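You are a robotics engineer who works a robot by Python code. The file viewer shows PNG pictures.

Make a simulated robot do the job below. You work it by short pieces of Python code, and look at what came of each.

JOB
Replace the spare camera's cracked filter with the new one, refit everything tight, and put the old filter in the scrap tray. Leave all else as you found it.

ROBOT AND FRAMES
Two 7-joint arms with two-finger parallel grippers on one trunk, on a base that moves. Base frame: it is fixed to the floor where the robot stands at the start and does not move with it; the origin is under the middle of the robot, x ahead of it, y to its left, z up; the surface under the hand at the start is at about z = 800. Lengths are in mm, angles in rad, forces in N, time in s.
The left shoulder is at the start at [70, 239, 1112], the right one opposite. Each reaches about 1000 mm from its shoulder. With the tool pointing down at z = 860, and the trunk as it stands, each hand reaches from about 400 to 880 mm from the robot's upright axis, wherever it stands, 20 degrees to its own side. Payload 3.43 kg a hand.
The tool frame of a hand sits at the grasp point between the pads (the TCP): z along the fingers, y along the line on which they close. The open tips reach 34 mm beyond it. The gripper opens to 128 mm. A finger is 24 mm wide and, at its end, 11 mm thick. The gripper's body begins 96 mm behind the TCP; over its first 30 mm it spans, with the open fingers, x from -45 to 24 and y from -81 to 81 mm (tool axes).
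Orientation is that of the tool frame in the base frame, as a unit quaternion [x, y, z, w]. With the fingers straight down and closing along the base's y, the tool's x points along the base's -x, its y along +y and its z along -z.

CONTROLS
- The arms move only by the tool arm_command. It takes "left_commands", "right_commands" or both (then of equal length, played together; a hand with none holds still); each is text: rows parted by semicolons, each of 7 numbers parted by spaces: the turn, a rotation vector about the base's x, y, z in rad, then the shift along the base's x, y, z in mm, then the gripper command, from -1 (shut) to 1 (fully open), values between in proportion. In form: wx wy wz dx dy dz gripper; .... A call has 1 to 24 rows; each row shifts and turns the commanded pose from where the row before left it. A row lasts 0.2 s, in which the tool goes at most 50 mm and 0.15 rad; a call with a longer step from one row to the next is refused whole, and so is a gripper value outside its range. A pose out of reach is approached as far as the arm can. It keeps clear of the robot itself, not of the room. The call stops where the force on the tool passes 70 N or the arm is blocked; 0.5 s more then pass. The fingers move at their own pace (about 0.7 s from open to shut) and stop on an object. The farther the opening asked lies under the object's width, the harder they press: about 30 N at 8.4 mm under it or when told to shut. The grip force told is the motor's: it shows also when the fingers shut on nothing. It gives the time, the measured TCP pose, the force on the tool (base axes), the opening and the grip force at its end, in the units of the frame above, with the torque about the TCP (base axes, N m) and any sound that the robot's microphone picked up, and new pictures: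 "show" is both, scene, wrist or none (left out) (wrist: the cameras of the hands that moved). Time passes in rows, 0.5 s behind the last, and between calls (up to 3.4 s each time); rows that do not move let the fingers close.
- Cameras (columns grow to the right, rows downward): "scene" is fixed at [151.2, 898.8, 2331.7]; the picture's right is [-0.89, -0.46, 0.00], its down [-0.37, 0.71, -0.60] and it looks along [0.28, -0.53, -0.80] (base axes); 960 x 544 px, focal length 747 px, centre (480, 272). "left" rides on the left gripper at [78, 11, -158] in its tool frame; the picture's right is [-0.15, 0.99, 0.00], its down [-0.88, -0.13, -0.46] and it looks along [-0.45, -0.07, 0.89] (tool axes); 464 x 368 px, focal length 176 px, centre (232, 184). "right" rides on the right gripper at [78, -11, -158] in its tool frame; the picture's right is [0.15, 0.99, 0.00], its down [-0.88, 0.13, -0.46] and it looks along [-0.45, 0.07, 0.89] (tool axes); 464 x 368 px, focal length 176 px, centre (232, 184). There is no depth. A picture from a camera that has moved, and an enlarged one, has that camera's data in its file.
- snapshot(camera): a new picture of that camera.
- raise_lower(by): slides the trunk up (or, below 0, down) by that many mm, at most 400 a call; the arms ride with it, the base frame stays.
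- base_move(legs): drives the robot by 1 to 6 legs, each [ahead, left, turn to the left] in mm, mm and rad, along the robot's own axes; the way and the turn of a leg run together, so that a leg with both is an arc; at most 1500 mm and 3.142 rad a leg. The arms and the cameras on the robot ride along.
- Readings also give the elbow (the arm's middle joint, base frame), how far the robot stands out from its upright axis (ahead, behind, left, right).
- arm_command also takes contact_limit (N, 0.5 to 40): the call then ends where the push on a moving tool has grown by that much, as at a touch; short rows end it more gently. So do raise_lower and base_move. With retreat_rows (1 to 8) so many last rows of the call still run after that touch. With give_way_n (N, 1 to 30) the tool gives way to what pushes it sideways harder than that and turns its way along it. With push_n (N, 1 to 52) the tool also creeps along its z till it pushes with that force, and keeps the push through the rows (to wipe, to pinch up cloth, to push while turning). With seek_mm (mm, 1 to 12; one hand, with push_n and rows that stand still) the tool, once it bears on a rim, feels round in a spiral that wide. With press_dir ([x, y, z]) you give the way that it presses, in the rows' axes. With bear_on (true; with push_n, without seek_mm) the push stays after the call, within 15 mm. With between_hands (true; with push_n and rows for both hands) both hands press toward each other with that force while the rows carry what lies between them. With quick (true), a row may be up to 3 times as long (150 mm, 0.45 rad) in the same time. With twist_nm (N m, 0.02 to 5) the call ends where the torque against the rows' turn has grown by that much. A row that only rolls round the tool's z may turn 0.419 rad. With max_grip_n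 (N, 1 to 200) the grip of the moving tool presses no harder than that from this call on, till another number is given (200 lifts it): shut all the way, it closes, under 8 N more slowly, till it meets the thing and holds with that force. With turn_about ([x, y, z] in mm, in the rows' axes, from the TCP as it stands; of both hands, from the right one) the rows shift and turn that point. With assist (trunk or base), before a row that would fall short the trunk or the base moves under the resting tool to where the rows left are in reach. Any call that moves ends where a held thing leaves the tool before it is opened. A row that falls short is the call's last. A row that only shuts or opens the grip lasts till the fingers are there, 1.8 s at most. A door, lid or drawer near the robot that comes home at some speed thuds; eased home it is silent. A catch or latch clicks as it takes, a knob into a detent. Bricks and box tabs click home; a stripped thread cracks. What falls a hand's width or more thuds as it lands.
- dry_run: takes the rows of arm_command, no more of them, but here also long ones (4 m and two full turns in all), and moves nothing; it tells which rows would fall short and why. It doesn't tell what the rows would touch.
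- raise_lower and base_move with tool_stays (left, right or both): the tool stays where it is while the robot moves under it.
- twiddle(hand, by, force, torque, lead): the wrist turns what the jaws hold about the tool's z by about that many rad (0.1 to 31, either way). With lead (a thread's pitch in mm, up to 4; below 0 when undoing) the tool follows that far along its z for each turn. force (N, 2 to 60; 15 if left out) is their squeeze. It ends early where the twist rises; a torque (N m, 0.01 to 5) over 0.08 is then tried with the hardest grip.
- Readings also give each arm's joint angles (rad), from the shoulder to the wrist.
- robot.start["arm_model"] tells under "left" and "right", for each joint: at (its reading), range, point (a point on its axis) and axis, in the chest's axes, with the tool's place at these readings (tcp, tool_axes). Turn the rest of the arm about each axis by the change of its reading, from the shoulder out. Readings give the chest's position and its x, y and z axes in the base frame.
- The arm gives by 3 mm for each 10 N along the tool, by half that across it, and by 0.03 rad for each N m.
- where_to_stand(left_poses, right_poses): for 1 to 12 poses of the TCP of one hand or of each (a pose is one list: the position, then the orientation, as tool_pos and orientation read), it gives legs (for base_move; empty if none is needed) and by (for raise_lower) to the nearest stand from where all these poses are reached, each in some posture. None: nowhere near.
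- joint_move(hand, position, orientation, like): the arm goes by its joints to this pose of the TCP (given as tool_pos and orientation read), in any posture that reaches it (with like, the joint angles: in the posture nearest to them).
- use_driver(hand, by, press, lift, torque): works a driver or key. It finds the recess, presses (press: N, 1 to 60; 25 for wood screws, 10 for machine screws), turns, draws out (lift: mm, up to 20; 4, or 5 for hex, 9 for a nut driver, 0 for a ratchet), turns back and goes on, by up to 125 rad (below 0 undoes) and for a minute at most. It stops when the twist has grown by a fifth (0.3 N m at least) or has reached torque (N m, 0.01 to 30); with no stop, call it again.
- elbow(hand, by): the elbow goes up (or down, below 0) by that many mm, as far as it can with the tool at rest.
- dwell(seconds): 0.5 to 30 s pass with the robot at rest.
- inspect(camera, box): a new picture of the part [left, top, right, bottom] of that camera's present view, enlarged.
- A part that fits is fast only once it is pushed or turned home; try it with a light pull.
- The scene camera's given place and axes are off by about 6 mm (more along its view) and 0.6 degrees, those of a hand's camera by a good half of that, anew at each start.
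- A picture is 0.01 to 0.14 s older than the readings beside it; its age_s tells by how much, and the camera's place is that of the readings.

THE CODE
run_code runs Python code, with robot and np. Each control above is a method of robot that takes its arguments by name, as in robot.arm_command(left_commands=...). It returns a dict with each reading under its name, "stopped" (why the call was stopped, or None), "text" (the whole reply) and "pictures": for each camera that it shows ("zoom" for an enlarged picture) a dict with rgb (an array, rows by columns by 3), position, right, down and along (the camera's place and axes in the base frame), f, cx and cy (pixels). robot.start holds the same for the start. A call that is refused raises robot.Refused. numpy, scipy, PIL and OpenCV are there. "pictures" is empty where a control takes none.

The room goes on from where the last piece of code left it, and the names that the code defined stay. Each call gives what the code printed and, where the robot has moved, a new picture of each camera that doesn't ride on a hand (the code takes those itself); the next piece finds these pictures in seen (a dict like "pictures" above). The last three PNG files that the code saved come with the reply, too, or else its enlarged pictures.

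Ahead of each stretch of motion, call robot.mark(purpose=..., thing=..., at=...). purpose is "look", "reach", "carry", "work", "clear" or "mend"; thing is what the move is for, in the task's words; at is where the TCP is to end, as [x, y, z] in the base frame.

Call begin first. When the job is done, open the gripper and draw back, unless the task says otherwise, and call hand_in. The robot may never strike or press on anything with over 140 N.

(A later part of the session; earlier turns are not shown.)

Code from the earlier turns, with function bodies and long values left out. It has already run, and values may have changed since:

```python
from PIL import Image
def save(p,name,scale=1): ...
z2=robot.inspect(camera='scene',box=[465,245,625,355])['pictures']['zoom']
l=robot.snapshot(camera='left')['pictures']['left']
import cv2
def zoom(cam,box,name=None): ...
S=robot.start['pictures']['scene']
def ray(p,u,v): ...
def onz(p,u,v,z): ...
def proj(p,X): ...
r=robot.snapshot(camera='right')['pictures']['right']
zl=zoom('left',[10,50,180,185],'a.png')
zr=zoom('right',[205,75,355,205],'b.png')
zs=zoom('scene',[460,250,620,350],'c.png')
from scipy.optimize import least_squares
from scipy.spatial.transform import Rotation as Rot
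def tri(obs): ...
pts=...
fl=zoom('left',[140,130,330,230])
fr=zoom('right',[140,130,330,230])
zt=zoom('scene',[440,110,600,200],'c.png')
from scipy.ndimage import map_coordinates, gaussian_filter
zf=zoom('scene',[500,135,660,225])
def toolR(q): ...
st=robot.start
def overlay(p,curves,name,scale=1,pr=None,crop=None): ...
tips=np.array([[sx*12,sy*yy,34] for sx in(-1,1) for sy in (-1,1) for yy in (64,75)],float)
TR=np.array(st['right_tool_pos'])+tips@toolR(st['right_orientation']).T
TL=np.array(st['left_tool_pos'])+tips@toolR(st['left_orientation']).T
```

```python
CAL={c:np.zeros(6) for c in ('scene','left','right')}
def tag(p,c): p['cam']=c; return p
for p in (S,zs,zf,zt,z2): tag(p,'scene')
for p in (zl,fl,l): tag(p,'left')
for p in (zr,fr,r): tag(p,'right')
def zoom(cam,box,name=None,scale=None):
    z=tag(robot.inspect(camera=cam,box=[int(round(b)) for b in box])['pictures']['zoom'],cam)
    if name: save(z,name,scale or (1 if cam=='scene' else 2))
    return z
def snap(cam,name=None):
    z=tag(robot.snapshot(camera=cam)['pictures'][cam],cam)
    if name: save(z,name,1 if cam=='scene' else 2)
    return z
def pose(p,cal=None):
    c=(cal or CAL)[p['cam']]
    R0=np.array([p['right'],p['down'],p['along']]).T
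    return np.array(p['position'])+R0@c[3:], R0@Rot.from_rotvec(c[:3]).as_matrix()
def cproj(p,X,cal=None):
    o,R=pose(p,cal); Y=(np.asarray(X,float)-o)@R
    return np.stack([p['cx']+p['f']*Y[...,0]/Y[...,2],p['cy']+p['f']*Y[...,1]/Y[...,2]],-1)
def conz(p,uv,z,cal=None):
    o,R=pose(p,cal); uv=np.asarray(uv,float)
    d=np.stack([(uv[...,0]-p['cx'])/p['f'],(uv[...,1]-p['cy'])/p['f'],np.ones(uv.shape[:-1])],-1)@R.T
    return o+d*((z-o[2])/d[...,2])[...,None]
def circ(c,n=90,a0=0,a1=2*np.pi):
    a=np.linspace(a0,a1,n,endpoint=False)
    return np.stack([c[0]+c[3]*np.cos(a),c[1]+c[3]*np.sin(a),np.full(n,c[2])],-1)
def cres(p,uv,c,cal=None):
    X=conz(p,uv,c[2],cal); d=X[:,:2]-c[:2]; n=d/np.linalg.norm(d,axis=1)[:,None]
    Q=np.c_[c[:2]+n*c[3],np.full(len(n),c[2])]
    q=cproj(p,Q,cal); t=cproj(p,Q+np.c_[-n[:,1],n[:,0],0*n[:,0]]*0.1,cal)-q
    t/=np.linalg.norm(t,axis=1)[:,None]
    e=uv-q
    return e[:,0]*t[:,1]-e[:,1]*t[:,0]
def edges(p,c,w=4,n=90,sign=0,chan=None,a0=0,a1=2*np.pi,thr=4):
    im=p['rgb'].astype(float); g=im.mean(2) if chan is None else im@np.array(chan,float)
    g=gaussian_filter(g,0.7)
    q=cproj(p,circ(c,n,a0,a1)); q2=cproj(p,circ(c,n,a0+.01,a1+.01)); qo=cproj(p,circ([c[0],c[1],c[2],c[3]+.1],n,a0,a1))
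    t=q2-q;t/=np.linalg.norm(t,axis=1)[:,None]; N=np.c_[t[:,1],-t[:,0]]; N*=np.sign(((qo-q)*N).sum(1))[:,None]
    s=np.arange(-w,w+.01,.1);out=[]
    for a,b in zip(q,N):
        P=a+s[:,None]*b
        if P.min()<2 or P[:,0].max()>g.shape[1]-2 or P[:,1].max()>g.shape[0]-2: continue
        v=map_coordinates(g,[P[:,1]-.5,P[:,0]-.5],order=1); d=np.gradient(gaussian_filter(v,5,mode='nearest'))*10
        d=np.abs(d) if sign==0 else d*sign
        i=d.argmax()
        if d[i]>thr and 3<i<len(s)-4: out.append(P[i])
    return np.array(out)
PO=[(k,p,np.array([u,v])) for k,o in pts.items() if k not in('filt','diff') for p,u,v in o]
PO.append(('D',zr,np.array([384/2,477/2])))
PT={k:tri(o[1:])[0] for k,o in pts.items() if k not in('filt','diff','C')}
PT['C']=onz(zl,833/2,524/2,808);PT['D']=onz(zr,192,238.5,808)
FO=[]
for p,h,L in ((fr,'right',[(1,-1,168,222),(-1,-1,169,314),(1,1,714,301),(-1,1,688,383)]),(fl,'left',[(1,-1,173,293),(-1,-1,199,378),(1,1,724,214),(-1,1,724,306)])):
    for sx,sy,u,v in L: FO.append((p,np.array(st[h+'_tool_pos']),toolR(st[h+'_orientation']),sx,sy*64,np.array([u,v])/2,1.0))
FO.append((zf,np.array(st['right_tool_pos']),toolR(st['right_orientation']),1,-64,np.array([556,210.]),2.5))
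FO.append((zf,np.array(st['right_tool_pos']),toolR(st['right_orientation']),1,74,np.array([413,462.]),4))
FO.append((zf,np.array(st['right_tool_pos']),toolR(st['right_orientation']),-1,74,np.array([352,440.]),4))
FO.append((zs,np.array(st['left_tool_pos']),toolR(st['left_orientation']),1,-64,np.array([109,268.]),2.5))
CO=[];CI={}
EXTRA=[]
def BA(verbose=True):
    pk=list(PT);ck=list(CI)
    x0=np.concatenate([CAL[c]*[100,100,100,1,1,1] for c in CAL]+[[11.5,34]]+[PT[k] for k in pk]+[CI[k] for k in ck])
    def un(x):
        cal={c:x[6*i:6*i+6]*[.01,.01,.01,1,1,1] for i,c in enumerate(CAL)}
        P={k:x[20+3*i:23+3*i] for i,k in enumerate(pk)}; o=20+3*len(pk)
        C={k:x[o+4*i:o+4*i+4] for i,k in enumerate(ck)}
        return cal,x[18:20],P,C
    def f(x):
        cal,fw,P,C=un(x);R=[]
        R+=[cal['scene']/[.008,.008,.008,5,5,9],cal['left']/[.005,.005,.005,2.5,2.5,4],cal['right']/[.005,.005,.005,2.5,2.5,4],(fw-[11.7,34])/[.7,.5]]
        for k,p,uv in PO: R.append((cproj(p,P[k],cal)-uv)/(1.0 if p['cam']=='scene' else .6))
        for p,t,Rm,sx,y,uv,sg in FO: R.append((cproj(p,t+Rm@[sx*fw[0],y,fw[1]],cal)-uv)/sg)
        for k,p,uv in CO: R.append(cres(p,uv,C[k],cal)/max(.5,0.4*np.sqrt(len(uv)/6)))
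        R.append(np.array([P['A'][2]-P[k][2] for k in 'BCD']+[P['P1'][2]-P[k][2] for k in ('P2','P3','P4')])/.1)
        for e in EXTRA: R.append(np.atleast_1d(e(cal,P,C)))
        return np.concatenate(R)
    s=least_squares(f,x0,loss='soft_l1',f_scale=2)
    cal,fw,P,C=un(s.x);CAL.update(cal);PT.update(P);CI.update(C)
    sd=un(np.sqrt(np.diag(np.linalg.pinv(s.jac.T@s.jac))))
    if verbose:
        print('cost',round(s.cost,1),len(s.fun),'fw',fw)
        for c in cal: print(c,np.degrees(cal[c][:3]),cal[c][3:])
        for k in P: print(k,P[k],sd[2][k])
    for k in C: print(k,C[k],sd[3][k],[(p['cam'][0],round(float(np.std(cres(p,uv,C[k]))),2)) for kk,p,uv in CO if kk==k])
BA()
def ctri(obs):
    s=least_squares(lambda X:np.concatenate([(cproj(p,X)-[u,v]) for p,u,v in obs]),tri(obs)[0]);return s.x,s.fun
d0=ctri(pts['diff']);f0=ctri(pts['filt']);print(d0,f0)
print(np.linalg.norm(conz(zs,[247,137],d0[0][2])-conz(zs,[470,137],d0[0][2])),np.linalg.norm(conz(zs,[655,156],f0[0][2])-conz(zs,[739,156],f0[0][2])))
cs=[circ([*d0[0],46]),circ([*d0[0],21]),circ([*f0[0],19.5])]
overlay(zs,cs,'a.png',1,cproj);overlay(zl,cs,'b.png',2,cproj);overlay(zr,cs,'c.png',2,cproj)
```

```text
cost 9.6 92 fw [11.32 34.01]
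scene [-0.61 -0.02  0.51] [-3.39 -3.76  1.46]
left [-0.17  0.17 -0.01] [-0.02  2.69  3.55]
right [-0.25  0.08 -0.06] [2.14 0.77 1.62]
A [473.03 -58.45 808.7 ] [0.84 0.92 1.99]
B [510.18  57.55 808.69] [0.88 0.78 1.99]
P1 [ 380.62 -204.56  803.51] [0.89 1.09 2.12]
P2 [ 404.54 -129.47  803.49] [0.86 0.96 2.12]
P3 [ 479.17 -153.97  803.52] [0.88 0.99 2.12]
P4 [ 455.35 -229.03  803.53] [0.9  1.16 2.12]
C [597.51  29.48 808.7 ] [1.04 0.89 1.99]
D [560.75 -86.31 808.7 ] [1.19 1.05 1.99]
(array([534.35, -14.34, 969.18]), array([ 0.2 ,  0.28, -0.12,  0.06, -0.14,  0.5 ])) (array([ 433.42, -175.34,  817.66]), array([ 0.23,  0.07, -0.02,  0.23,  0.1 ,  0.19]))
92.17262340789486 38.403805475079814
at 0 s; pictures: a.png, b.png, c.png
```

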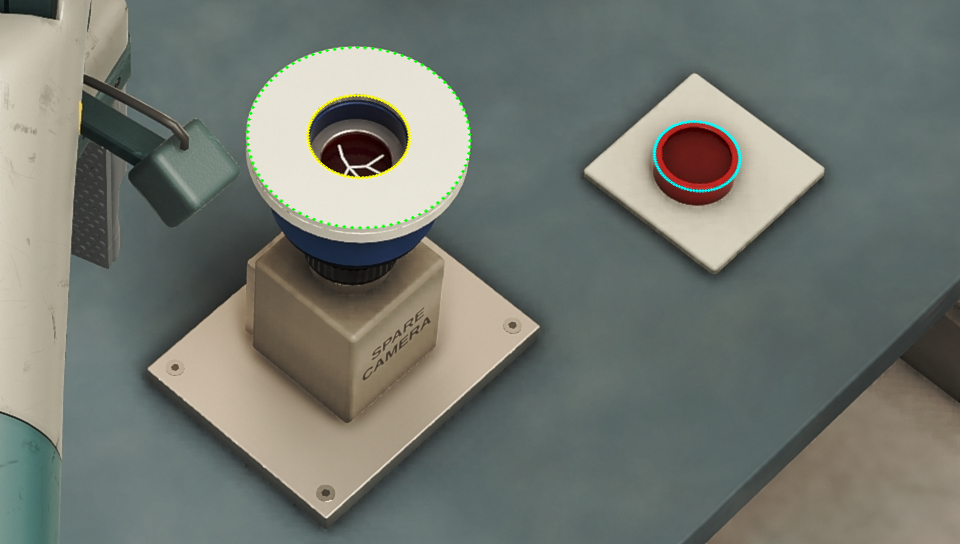

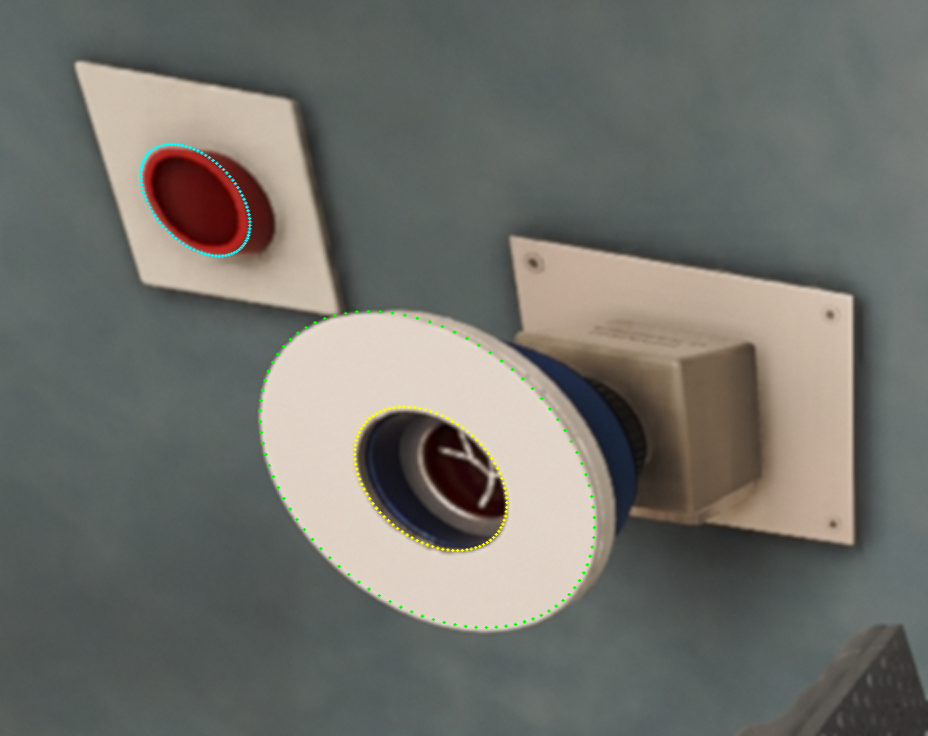

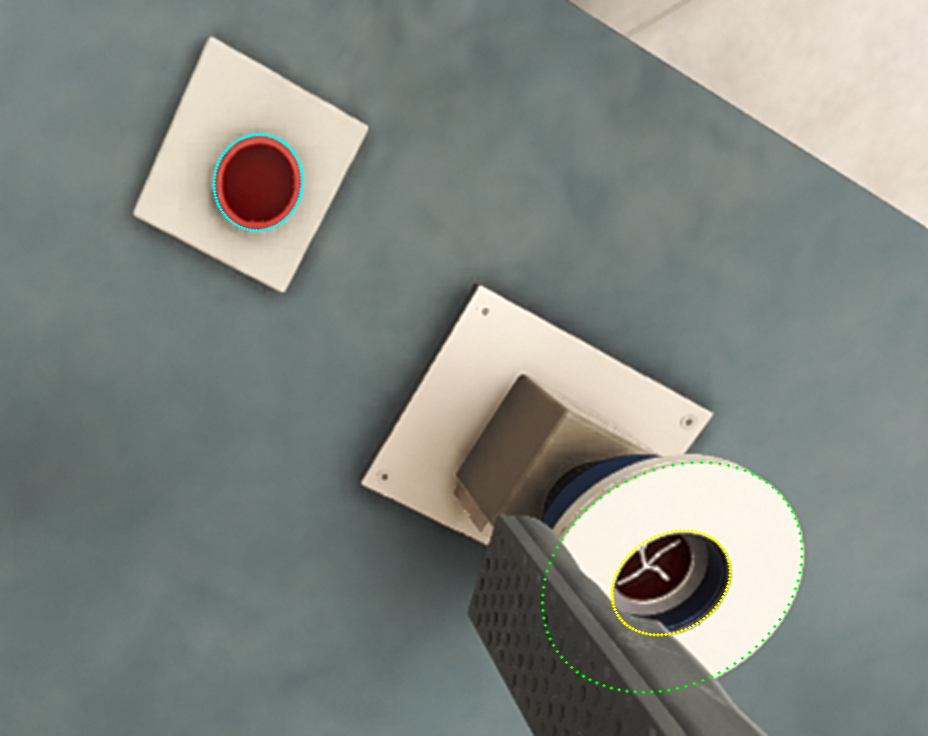

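```python
CI['dif_in']=np.array([*d0[0],20.8]);CI['dif_out']=np.array([*d0[0],46]);CI['new']=np.array([*f0[0],19])
def far_arc(p,c,half=1.3):
    o,_=pose(p);a=np.arctan2(c[1]-o[1],c[0]-o[0]);return dict(a0=a-half,a1=a+half)
def near_arc(p,c,half=1.3):
    o,_=pose(p);a=np.arctan2(c[1]-o[1],c[0]-o[0])+np.pi;return dict(a0=a-half,a1=a+half)
def clean(p,e,c,t=1.0):
    for i in range(3):
        s=least_squares(lambda x:cres(p,e,np.array([x[0],x[1],c[2],x[2]])),[c[0],c[1],c[3]],loss='soft_l1',f_scale=.3)
        e=e[np.abs(s.fun)<t]
    return e
CO.clear()
for p in (zs,zl,zr):
    CO.append(('dif_in',p,clean(p,edges(p,CI['dif_in'],3,sign=1),CI['dif_in'])))
    CO.append(('dif_out',p,clean(p,edges(p,CI['dif_out'],3,50,sign=-1,**far_arc(p,CI['dif_out'])),CI['dif_out'])))
    CO.append(('new',p,clean(p,edges(p,CI['new'],3,40,sign=1,chan=[0,.5,.5],**far_arc(p,CI['new'],1.5)),CI['new'])))
EXTRA.append(lambda cal,P,C:np.r_[(C['dif_in'][:3]-C['dif_out'][:3])/[.1,.1,.4],(C['dif_in'][:2]-np.mean([P[k][:2] for k in 'ABCD'],0))/.4])
BA()
ax=CI['dif_in'][:2].copy();zt0=CI['dif_in'][2]
zl2=zoom('left',[50,100,135,170]);zr2=zoom('right',[275,140,352,200]);zs2=zoom('scene',[470,250,570,330])
cs=lambda p:[circ([*ax,zt0-10,46],30,**near_arc(p,ax)),circ([*ax,zt0-41,36],30,**near_arc(p,ax)),circ([*ax,zt0-17,15.5],20,**far_arc(p,ax))]
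overlay(zl2,cs(zl2),'a.png',2,cproj);overlay(zr2,cs(zr2),'b.png',2,cproj);overlay(zs2,cs(zs2),'c.png',2,cproj,crop=[500,100,1400,800])
print(robot.dry_run(left_commands='0 0 0 -43 -226 -70 1; 0 0 0 0 0 -36 1; 0 0 0 0 0 -30 1;0 0 0 0 0 80 1;0 0 0 0 160 0 1;0 0 0 0 0 -208 1')['text'])
print(robot.dry_run(right_commands='0 0 0 30 -80 -40 1; 0 0 0 22 266 -100 1; 0 0 0 0 0 -25 1;0 0 0 0 0 25 1;0 0 0 255 -480 -110 1;0 0 0 0 0 -50 1;0 0 0 0 0 50 1;0 0 0 -357 319 0 1;0 0 0 0 0 -50 1')['text'])
```

```text
cost 19.7 596 fw [11.29 34.02]
scene [-0.71  0.12  0.53] [-7.71 -7.29  3.47]
left [-0.21  0.08  0.04] [0.34 2.45 3.46]
right [-0.18  0.15  0.05] [1.83 0.99 1.78]
A [472.76 -58.08 809.69] [0.63 0.67 1.7 ]
B [510.06  57.73 809.69] [0.62 0.59 1.7 ]
P1 [ 380.29 -203.91  804.52] [0.75 0.84 1.9 ]
P2 [ 404.29 -128.93  804.5 ] [0.7  0.77 1.9 ]
P3 [ 478.76 -153.49  804.53] [0.7  0.78 1.9 ]
P4 [ 454.84 -228.41  804.54] [0.74 0.91 1.9 ]
C [597.2   29.66 809.7 ] [0.72 0.66 1.7 ]
D [560.05 -86.14 809.7 ] [0.88 0.83 1.7 ]
dif_in [534.77 -14.1  969.96  20.73] [0.4  0.43 1.   0.06] [('s', 0.24), ('l', 0.26), ('r', 0.21)]
dif_out [534.78 -14.09 970.14  46.2 ] [0.41 0.46 1.08 0.19] [('s', 0.13), ('l', 0.11), ('r', 0.25)]
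new [ 433.38 -174.87  818.4    18.94] [0.65 0.69 1.83 0.16] [('s', 0.11), ('l', 0.18), ('r', 0.17)]
every row is in reach
right hand would fall short: row 5, 6, 7 (row 5: joint 7 at its end (1 is at the shoulder); short by 40.0 mm and 0.0 rad; another posture of the arm reaches the last pose; with assist the robot looks for a place from which the rows are in reach)
at 0 s; pictures: scene, a.png, b.png, c.png
```

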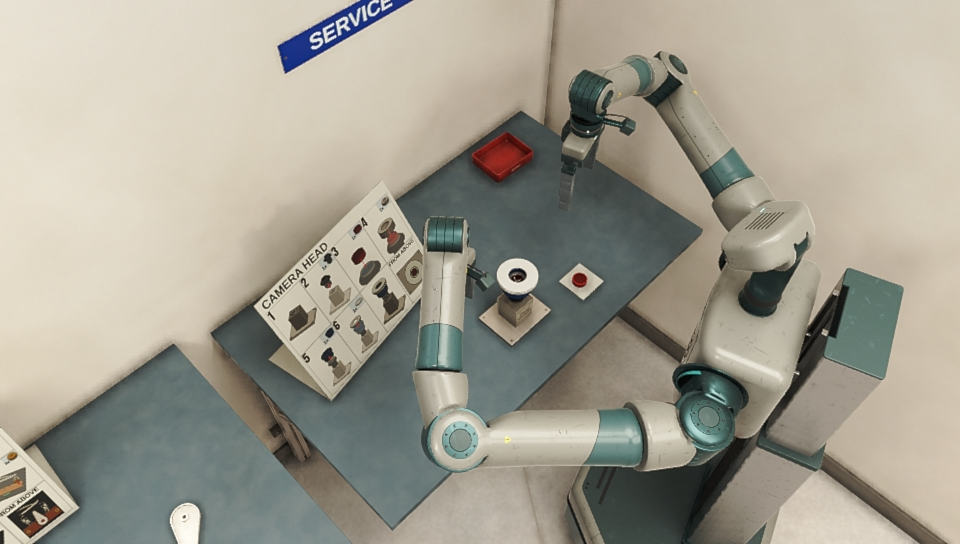

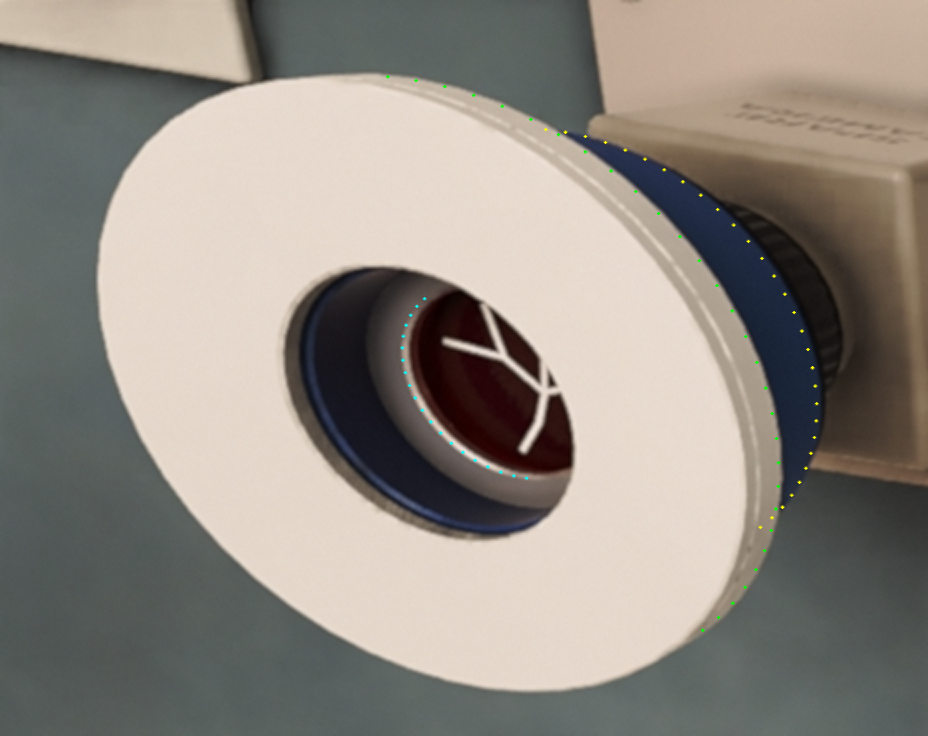

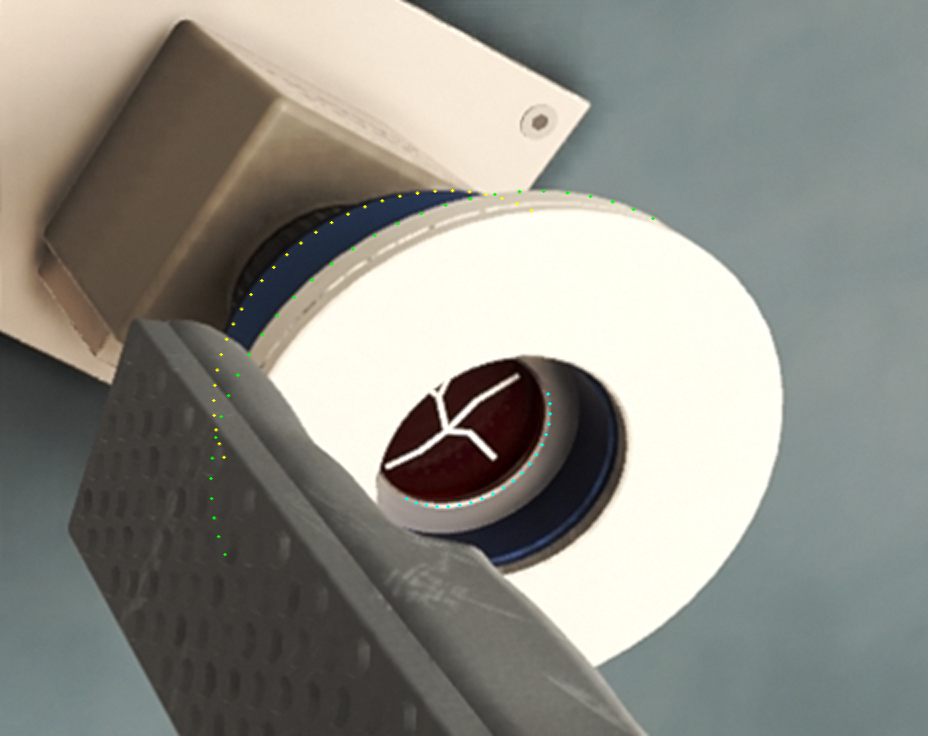

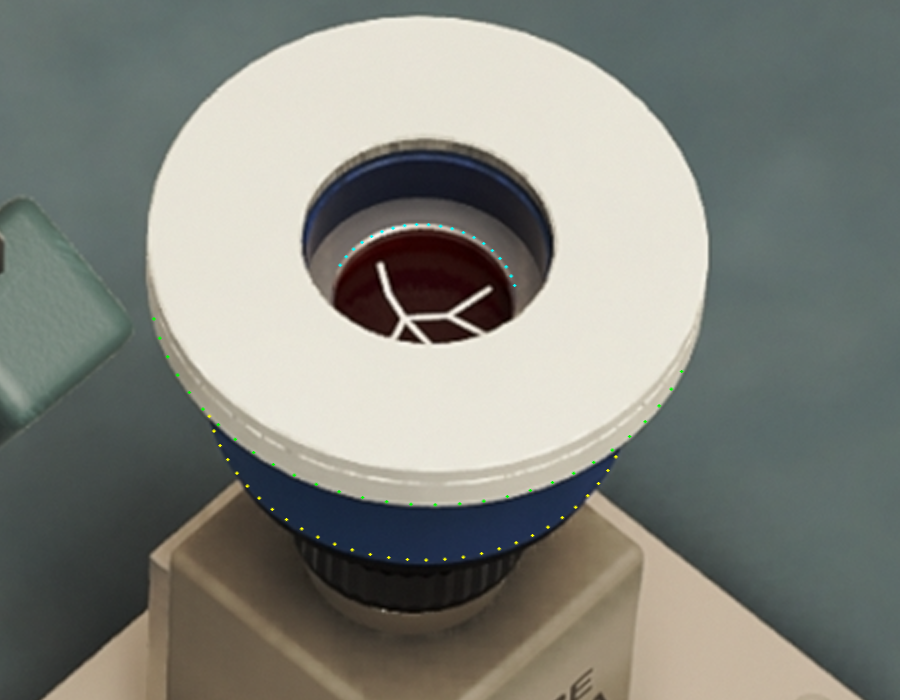

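```python
from scipy.ndimage import gaussian_filter1d
LAST=dict(st)
GR={'left':1.0,'right':1.0}
R_DOWN=Rot.from_quat([0,1,0,0])
def ori(yaw): return Rot.from_rotvec([0,0,yaw])*R_DOWN
def g_of(mm): return float(np.clip(mm/64-1,-1,1))
def P(h): return np.array(LAST[h+'_tool_pos'],float)
def Q(h): return Rot.from_quat(LAST[h+'_orientation'])
def yaw_of(h):
    m=(Q(h)*R_DOWN.inv()).as_matrix();return np.arctan2(m[1,0],m[0,0])
def rep(res,hands=('left',)):
    LAST.update({k:v for k,v in res.items() if k!='pictures'})
    print('t',res.get('time'),'stopped:',res.get('stopped'))
    for h in hands:
        print(' ',h,P(h),'yaw %.3f'%yaw_of(h),'zax',Q(h).as_matrix()[:2,2]*1000,'F',LAST[h+'_contact_force'],'T',LAST[h+'_torque'],'gap',LAST[h+'_finger_gap'],'gf',LAST[h+'_gripper_force'],'q',LAST[h+'_joint angles'])
    for k,v in res.items():
        if k not in st: print('  ',k,':',v)
    return res
def fmt(rows): return '; '.join(' '.join('%.5f'%x for x in r) for r in rows)
def plan(h,wps,yaw=None,grip=None,n=None,step=36,blend=12,dyaw=None,p0=None,q0=None,gfrom=0):
    p0=P(h) if p0 is None else np.array(p0,float); q0=Q(h) if q0 is None else q0
    W=np.vstack([p0]+[np.array(w,float) for w in wps])
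    L=np.r_[0,np.cumsum(np.linalg.norm(np.diff(W,axis=0),axis=1))]+np.arange(len(W))*1e-6
    s=np.linspace(0,L[-1],400);X=np.stack([np.interp(s,L,W[:,i]) for i in range(3)],1)
    if len(W)>2 and blend>0:
        sg=min(blend/(L[-1]/399),90)
        E=np.vstack([2*X[0]-X[:0:-1],X,2*X[-1]-X[-2::-1]])
        X=gaussian_filter1d(E,sg,axis=0)[399:799]
    s=np.r_[0,np.cumsum(np.linalg.norm(np.diff(X,axis=0),axis=1))]+np.arange(400)*1e-9
    rv=np.zeros(3) if yaw is None else (ori(yaw)*q0.inv()).as_rotvec()
    def prof(n):
        v=np.minimum(np.minimum(np.arange(n)+.6,np.arange(n)[::-1]+.6)/2.2,1);return np.r_[0,np.cumsum(v)]/v.sum()
    if n is None:
        n=1
        while np.diff(prof(n)).max()*s[-1]>step or np.diff(prof(n)).max()*np.linalg.norm(rv)>.14: n+=1
    u=prof(n);Y=np.stack([np.interp(u*s[-1],s,X[:,i]) for i in range(3)],1)
    g=GR[h] if grip is None else grip
    return [[*(rv*(u[i+1]-u[i])),*(Y[i+1]-Y[i]),g if i>=gfrom else GR[h]] for i in range(n)]
def send(left=None,right=None,**kw):
    a={};hs=[]
    if left is not None: a['left_commands']=fmt(left);hs.append('left')
    if right is not None: a['right_commands']=fmt(right);hs.append('right')
    res=robot.arm_command(**a,**kw)
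    if left is not None: GR['left']=left[-1][6]
    if right is not None: GR['right']=right[-1][6]
    return rep(res,hs)
def go(h,wps,yaw=None,grip=None,n=None,step=36,blend=12,gfrom=0,**kw):
    return send(**{h:plan(h,wps,yaw,grip,n,step,blend,gfrom=gfrom)},**kw)
def mark(purpose,thing,at): robot.mark(purpose=purpose,thing=thing,at=[round(float(x),1) for x in at])
def look(cam,X,rad,name=None):
    p=snap(cam)
    q=cproj(p,np.array(X,float)+rad*np.array([[1,0,0],[-1,0,0],[0,1,0],[0,-1,0],[.7,.7,0],[.7,-.7,0],[-.7,.7,0],[-.7,-.7,0],[0,0,.5],[0,0,-.7]]))
    H,W=p['rgb'].shape[:2]
    return zoom(cam,[max(q[:,0].min(),0),max(q[:,1].min(),0),min(q[:,0].max(),W),min(q[:,1].max(),H)],name)
mark('reach','white diffuser on the spare camera',[*ax,995])
res=send(left=plan('left',[[ax[0]+8,ax[1]+40,1055],[*ax,1022]],yaw=0,n=9),right=plan('right',[[515,-285,1115]],yaw=0,n=9))
l1=look('left',[*ax,970],62);r1=look('right',[*ax,960],70)
cs=[circ(CI['dif_in'],40),circ(CI['dif_out'],60)]
overlay(l1,cs,'a.png',2,cproj);overlay(r1,cs,'b.png',2,cproj)
print(res['text'])
```

```text
t 3.2 stopped: None
  left [ 536.1  -13.  1023.6] yaw 0.000 zax [-2.  2.] F [0.1, -0.6, 0.2] T [0.04, -0.01, 0.0] gap 127.9 gf 0.1 q [1.855, 0.265, -1.532, 1.749, -1.283, 1.632, -1.644]
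  right [ 513.8 -283.5 1114.7] yaw -0.000 zax [-2. -2.] F [0.8, 0.2, 0.3] T [0.06, -0.01, 0.01] gap 128.0 gf 0.1 q [2.091, 0.888, -1.595, 1.904, -1.131, 1.815, -2.075]
   left joints allow a turn about the tool's z of : [1.396, -5.411]
   right joints allow a turn about the tool's z of : [5.411, -0.873]
time: 3.2
left_tool_pos: [536.1, -13.0, 1023.6]
left_orientation: [0.0, 1.0, 0.001, -0.001]
left_contact_force: [0.1, -0.6, 0.2]
left_torque: [0.04, -0.01, 0.0]
left_finger_gap: 127.9
left_gripper_force: 0.1
left_joint angles: [1.855, 0.265, -1.532, 1.749, -1.283, 1.632, -1.644]
left_elbow: [476.2, 320.2, 1229.9]
right_tool_pos: [513.8, -283.5, 1114.7]
right_orientation: [0.0, 1.0, -0.001, -0.001]
right_contact_force: [0.8, 0.2, 0.3]
right_torque: [0.06, -0.01, 0.01]
right_finger_gap: 128.0
right_gripper_force: 0.1
right_joint angles: [2.091, 0.888, -1.595, 1.904, -1.131, 1.815, -2.075]
right_elbow: [326.8, -551.8, 1261.1]
left joints allow a turn about the tool's z of: [1.396, -5.411]
right joints allow a turn about the tool's z of: [5.411, -0.873]
trunk travel left (down, up): [-592.0, 348.0]
robot x, y, heading: [1.8, 0.8, -0.002]
stands out: [585.0, 299.0, 377.0, 626.0]
chest position: [4.0, -2.0, 1111.7]
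chest axes: [[1.0, 0.0, -0.004], [0.0, 1.0, 0.0011], [0.004, -0.0011, 1.0]]
at 3 s; pictures: scene, a.png, b.png
```

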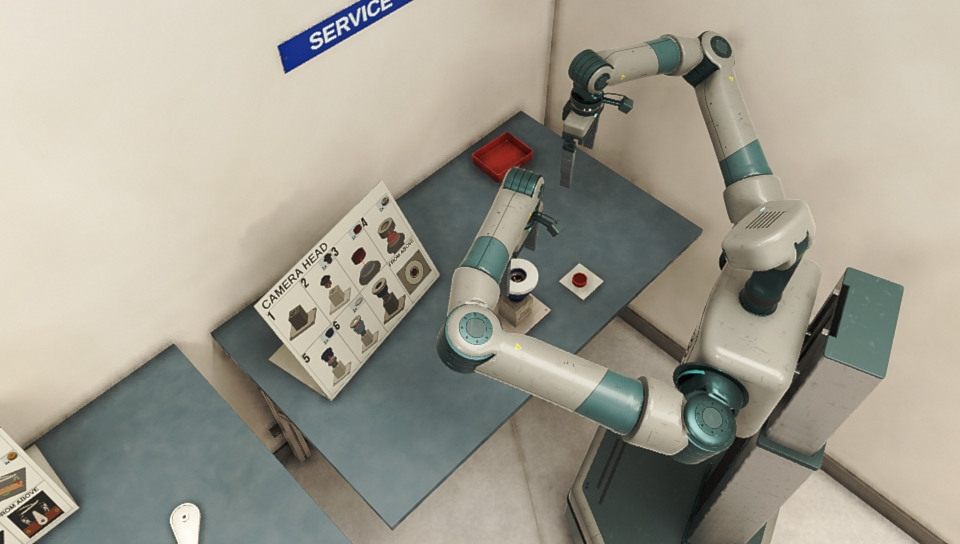

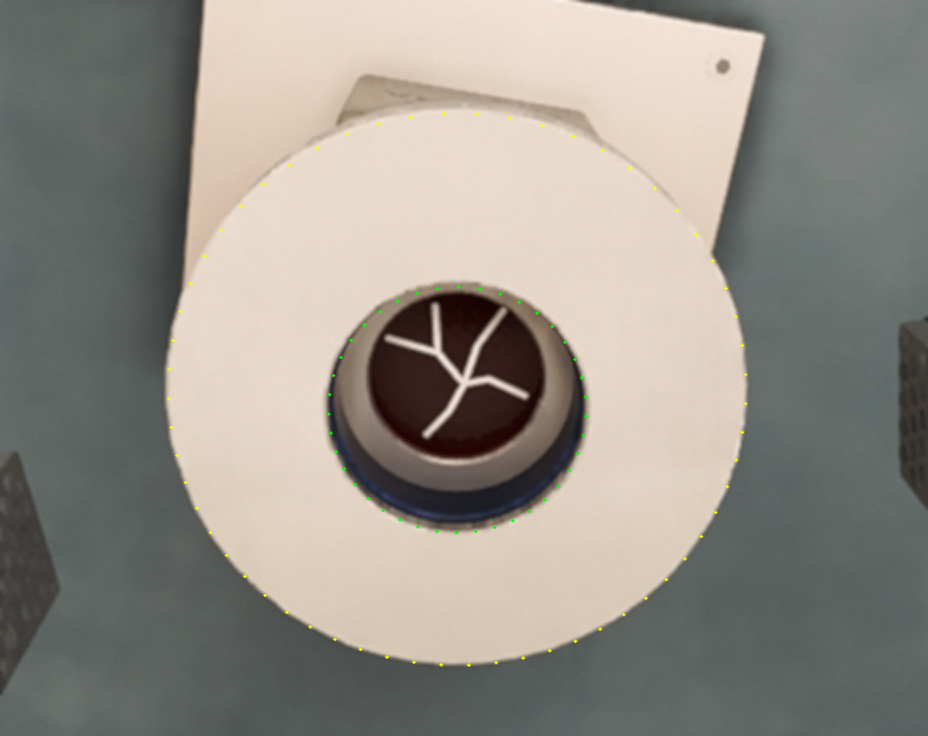

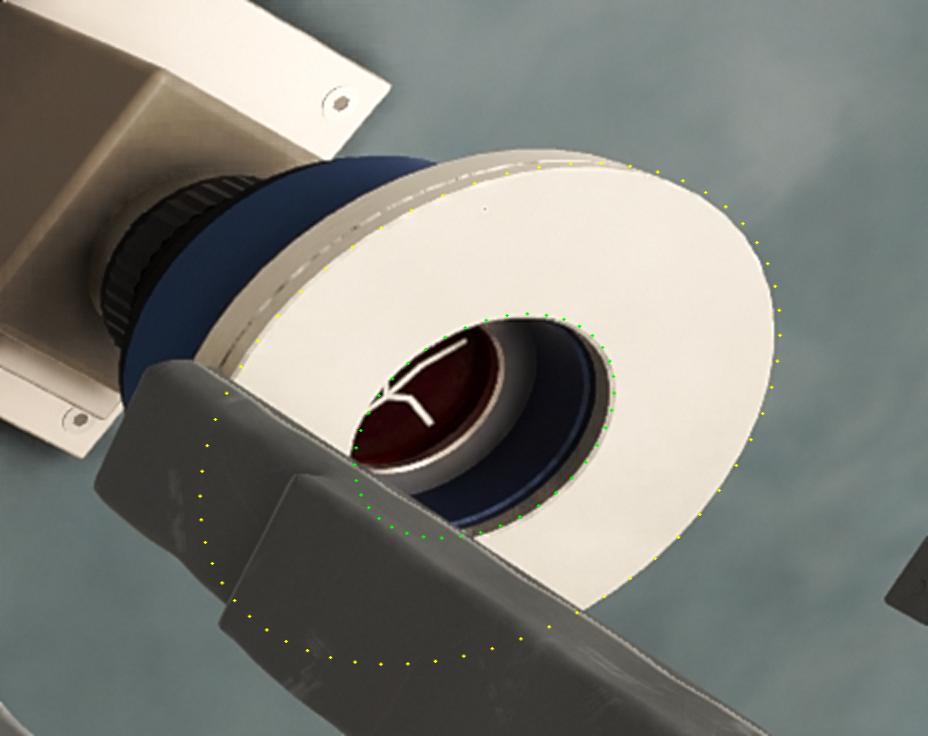

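```python
CO.append(('dif_in',l1,clean(l1,edges(l1,CI['dif_in']+[0,0,0,.2],2.5,sign=1),CI['dif_in'])))
CO.append(('dif_out',l1,clean(l1,edges(l1,CI['dif_out'],3,60,sign=-1,**far_arc(l1,CI['dif_out'],1.9)),CI['dif_out'])))
CO.append(('dif_in',r1,clean(r1,edges(r1,CI['dif_in'],3,60,sign=1,a0=.5,a1=4.8),CI['dif_in'])))
CO.append(('dif_out',r1,clean(r1,edges(r1,CI['dif_out'],4,50,sign=-1,a0=.5,a1=2.7),CI['dif_out'])))
PO+= [('B',l1,np.array([723,66.5])/2),('B',r1,np.array([341,103.5])/2),('C',r1,np.array([81,420.])/2)]
for k,p,uv in PO[-3:]: print(k,cproj(p,PT[k]),uv)
BA()
l1b=zoom('left',[110,60,290,200]);overlay(l1b,[np.array(list(PT.values())),circ(CI['new'],30)],'a.png',2,cproj)
zoom('scene',[370,220,530,310],'b.png')
```

```text
B [361.49  35.18] [361.5   33.25]
B [171.56  50.3 ] [170.5   51.75]
C [ 41.05 208.17] [ 40.5 210. ]
cost 35.8 852 fw [11.3  34.05]
scene [-0.73  0.23  0.47] [-10.86  -7.23  -0.15]
left [-0.11 -0.03  0.08] [0.98 2.72 4.14]
right [-0.08  0.21 -0.1 ] [1.36 1.36 1.02]
A [471.99 -58.11 809.17] [0.49 0.44 1.03]
B [509.22  57.93 809.16] [0.47 0.35 1.03]
P1 [ 379.27 -204.58  803.79] [0.48 0.57 1.19]
P2 [ 403.33 -129.31  803.77] [0.49 0.57 1.2 ]
P3 [ 477.96 -153.86  803.8 ] [0.51 0.55 1.2 ]
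P4 [ 454.   -229.04  803.81] [0.5  0.63 1.2 ]
C [596.74  30.04 809.19] [0.53 0.41 1.03]
D [559.42 -86.11 809.17] [0.72 0.66 1.04]
dif_in [534.43 -13.92 969.56  20.82] [0.3  0.21 0.75 0.04] [('s', 0.24), ('l', 0.29), ('r', 0.42), ('l', 0.28), ('r', 0.24)]
dif_out [534.49 -13.94 969.61  46.37] [0.31 0.21 0.8  0.12] [('s', 0.15), ('l', 0.14), ('r', 0.41), ('l', 0.18), ('r', 0.24)]
new [ 432.51 -175.37  817.65   19.01] [0.41 0.42 1.16 0.15] [('s', 0.11), ('l', 0.21), ('r', 0.18)]
at 3 s; pictures: a.png, b.png
```

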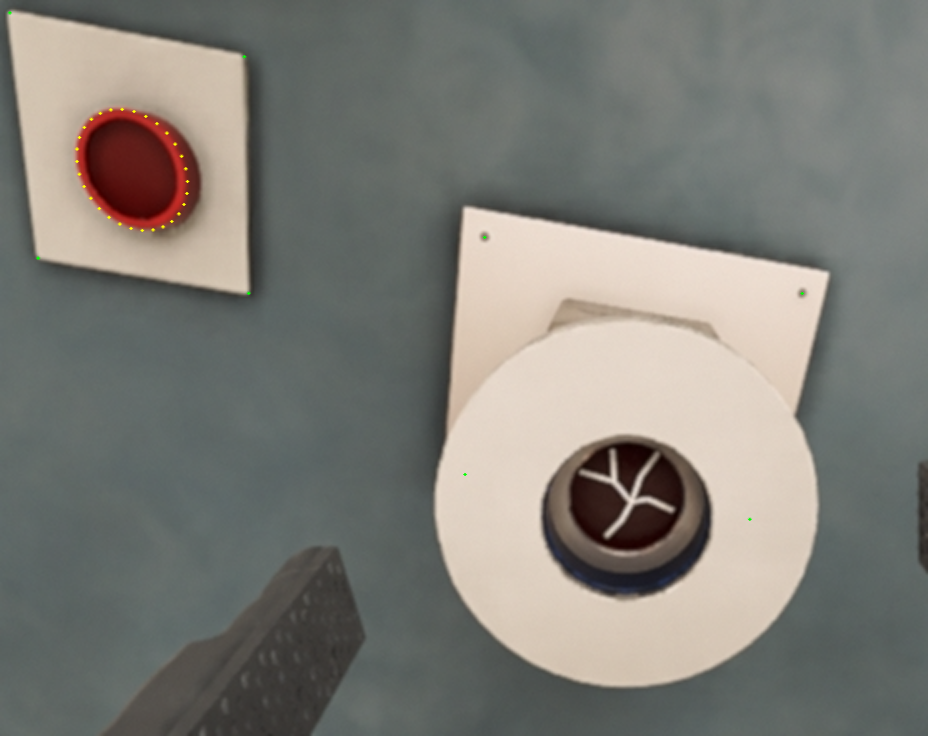

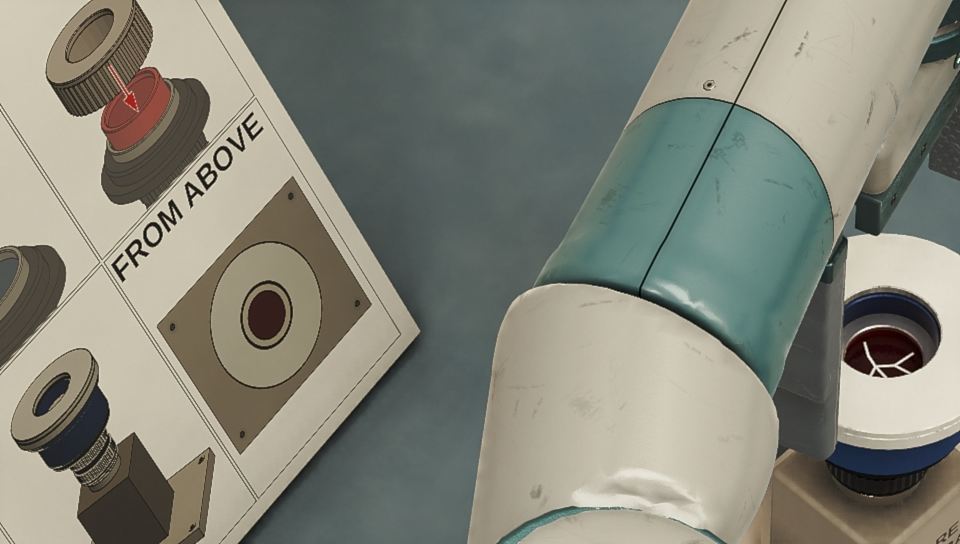

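```python
ax=np.array([534.45,-13.93])
still=lambda g,n=1:[[0,0,0,0,0,0,g]]*n
res=go('left',[[*ax,994.8]],yaw=0,grip=g_of(103),step=14)
if np.linalg.norm(P('left')-[*ax,994.8])<1.2:
    res=send(left=still(-1,1))
l2=look('left',[*ax,970],62,'a.png');r2=look('right',[*ax,960],70,'b.png')
```

```text
t 4.5 stopped: None
  left [533.1 -13.2 993.3] yaw 0.000 zax [ 0. -4.] F [-0.9, -0.6, 0.2] T [-0.01, -0.01, -0.03] gap 103.1 gf 0.0 q [1.813, 0.272, -1.553, 1.789, -1.328, 1.595, -1.62]
   left joints allow a turn about the tool's z of : [1.396, -5.236]
at 4 s; pictures: scene, a.png, b.png
```

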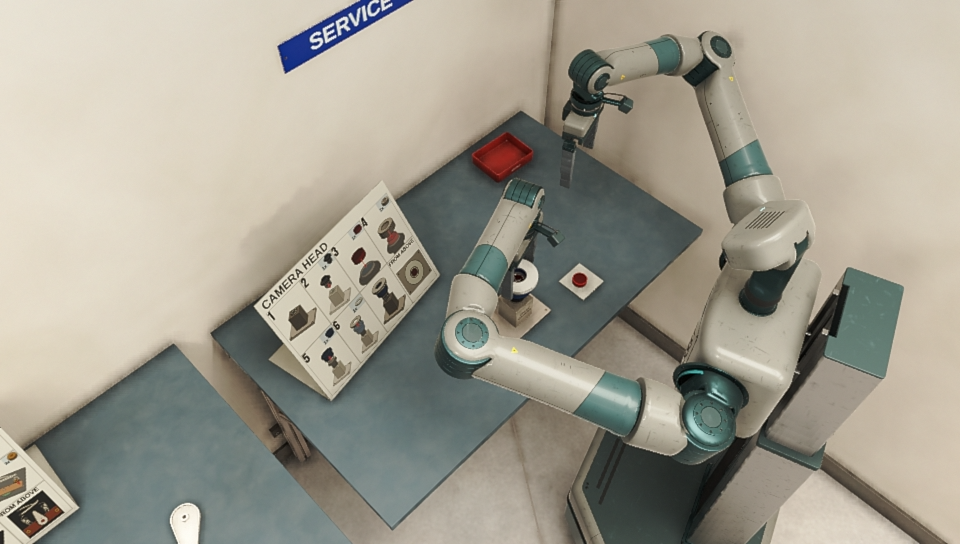

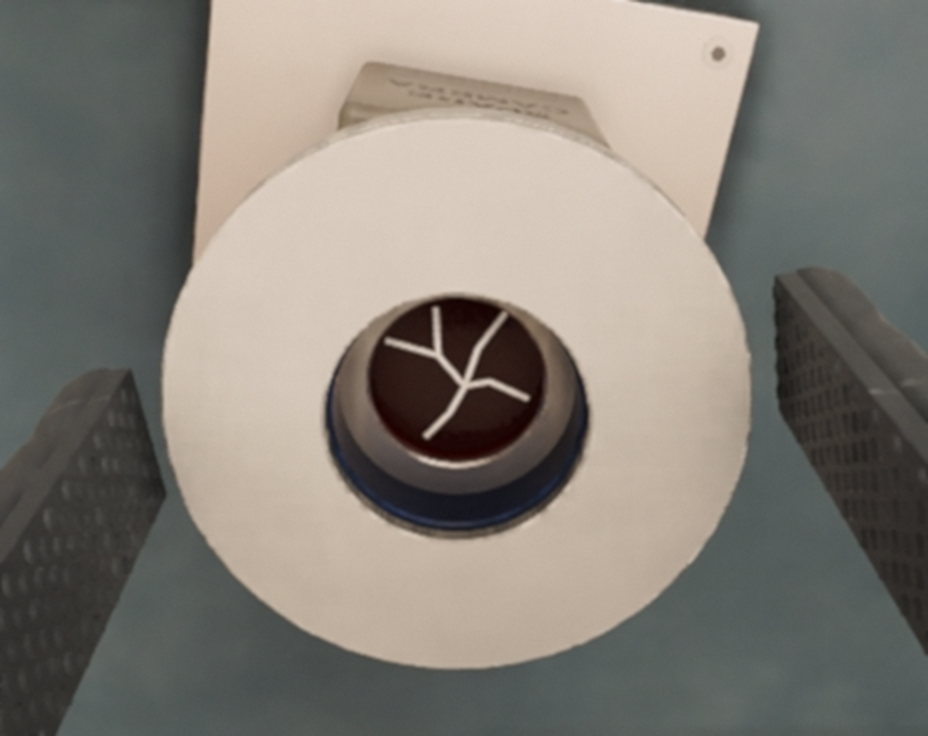

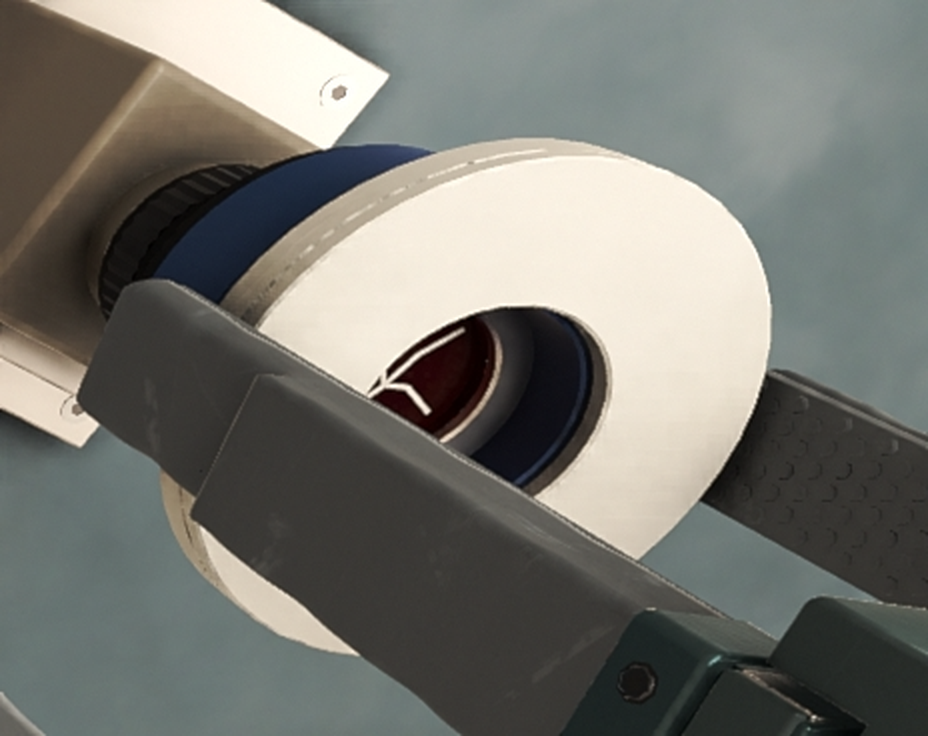

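```python
res=send(left=[[0.002,0,0,1.3,-0.1,1.4,g_of(103)]]+still(-1,1))
l3=look('left',[*ax,970],62,'a.png')
```

```text
t 5.5 stopped: None
  left [533.3 -13.7 994.2] yaw 0.000 zax [0. 0.] F [-2.2, 0.7, 0.1] T [-0.02, 0.0, 0.01] gap 91.8 gf 30.0 q [1.815, 0.269, -1.553, 1.782, -1.328, 1.6, -1.621]
   left joints allow a turn about the tool's z of : [1.396, -5.236]
at 6 s; pictures: scene, a.png
```

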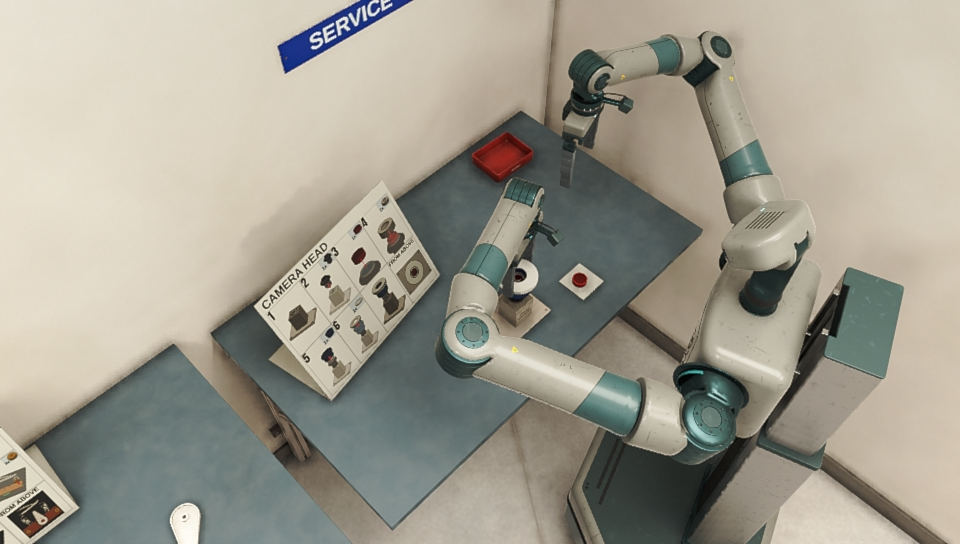

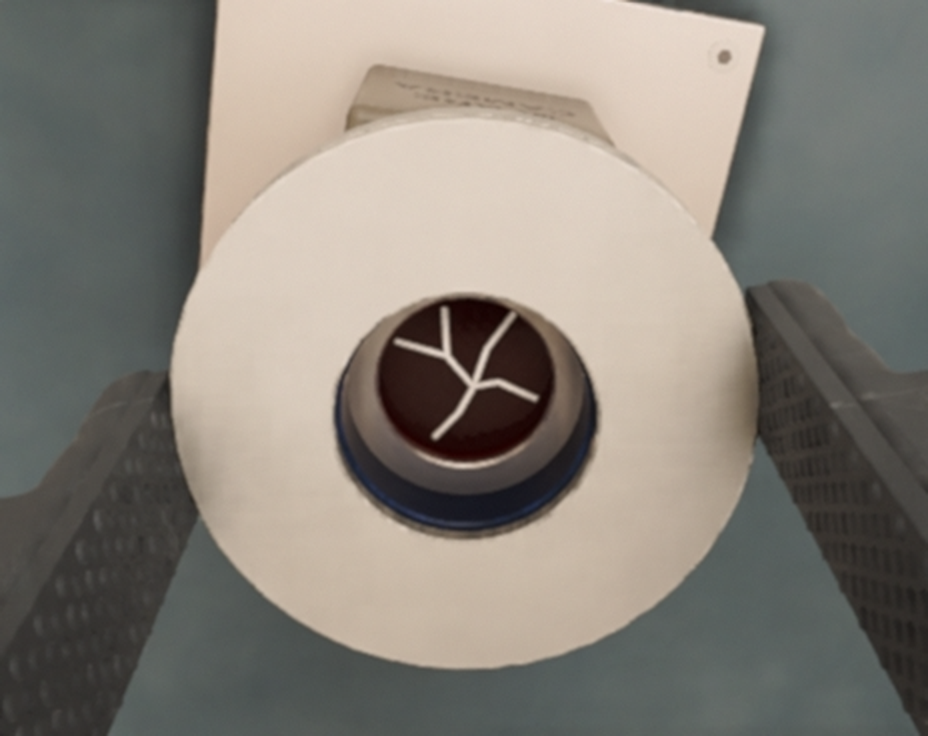

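```python
DIF_GRASP=P('left').copy()
mark('work','white diffuser, pull it off',[*ax,1008])
res=send(left=[[0,0,0,0,0,1.5,-1]]*6+[[0,0,0,0,0,2.5,-1]]*2,contact_limit=20)
l4=look('left',[*ax,975],65,'a.png');r4=look('right',[*ax,960],75,'b.png');zoom('scene',[470,240,570,330],'c.png')
```

```text
t 7.5 stopped: None
  left [ 531.7  -13.6 1009.4] yaw 0.000 zax [0. 0.] F [0.3, 0.4, 0.1] T [-0.02, -0.02, 0.01] gap 91.8 gf 30.3 q [1.833, 0.269, -1.538, 1.773, -1.307, 1.618, -1.627]
   left joints allow a turn about the tool's z of : [1.396, -5.236]
   heard : pop
at 8 s; pictures: scene, a.png, b.png, c.png
```

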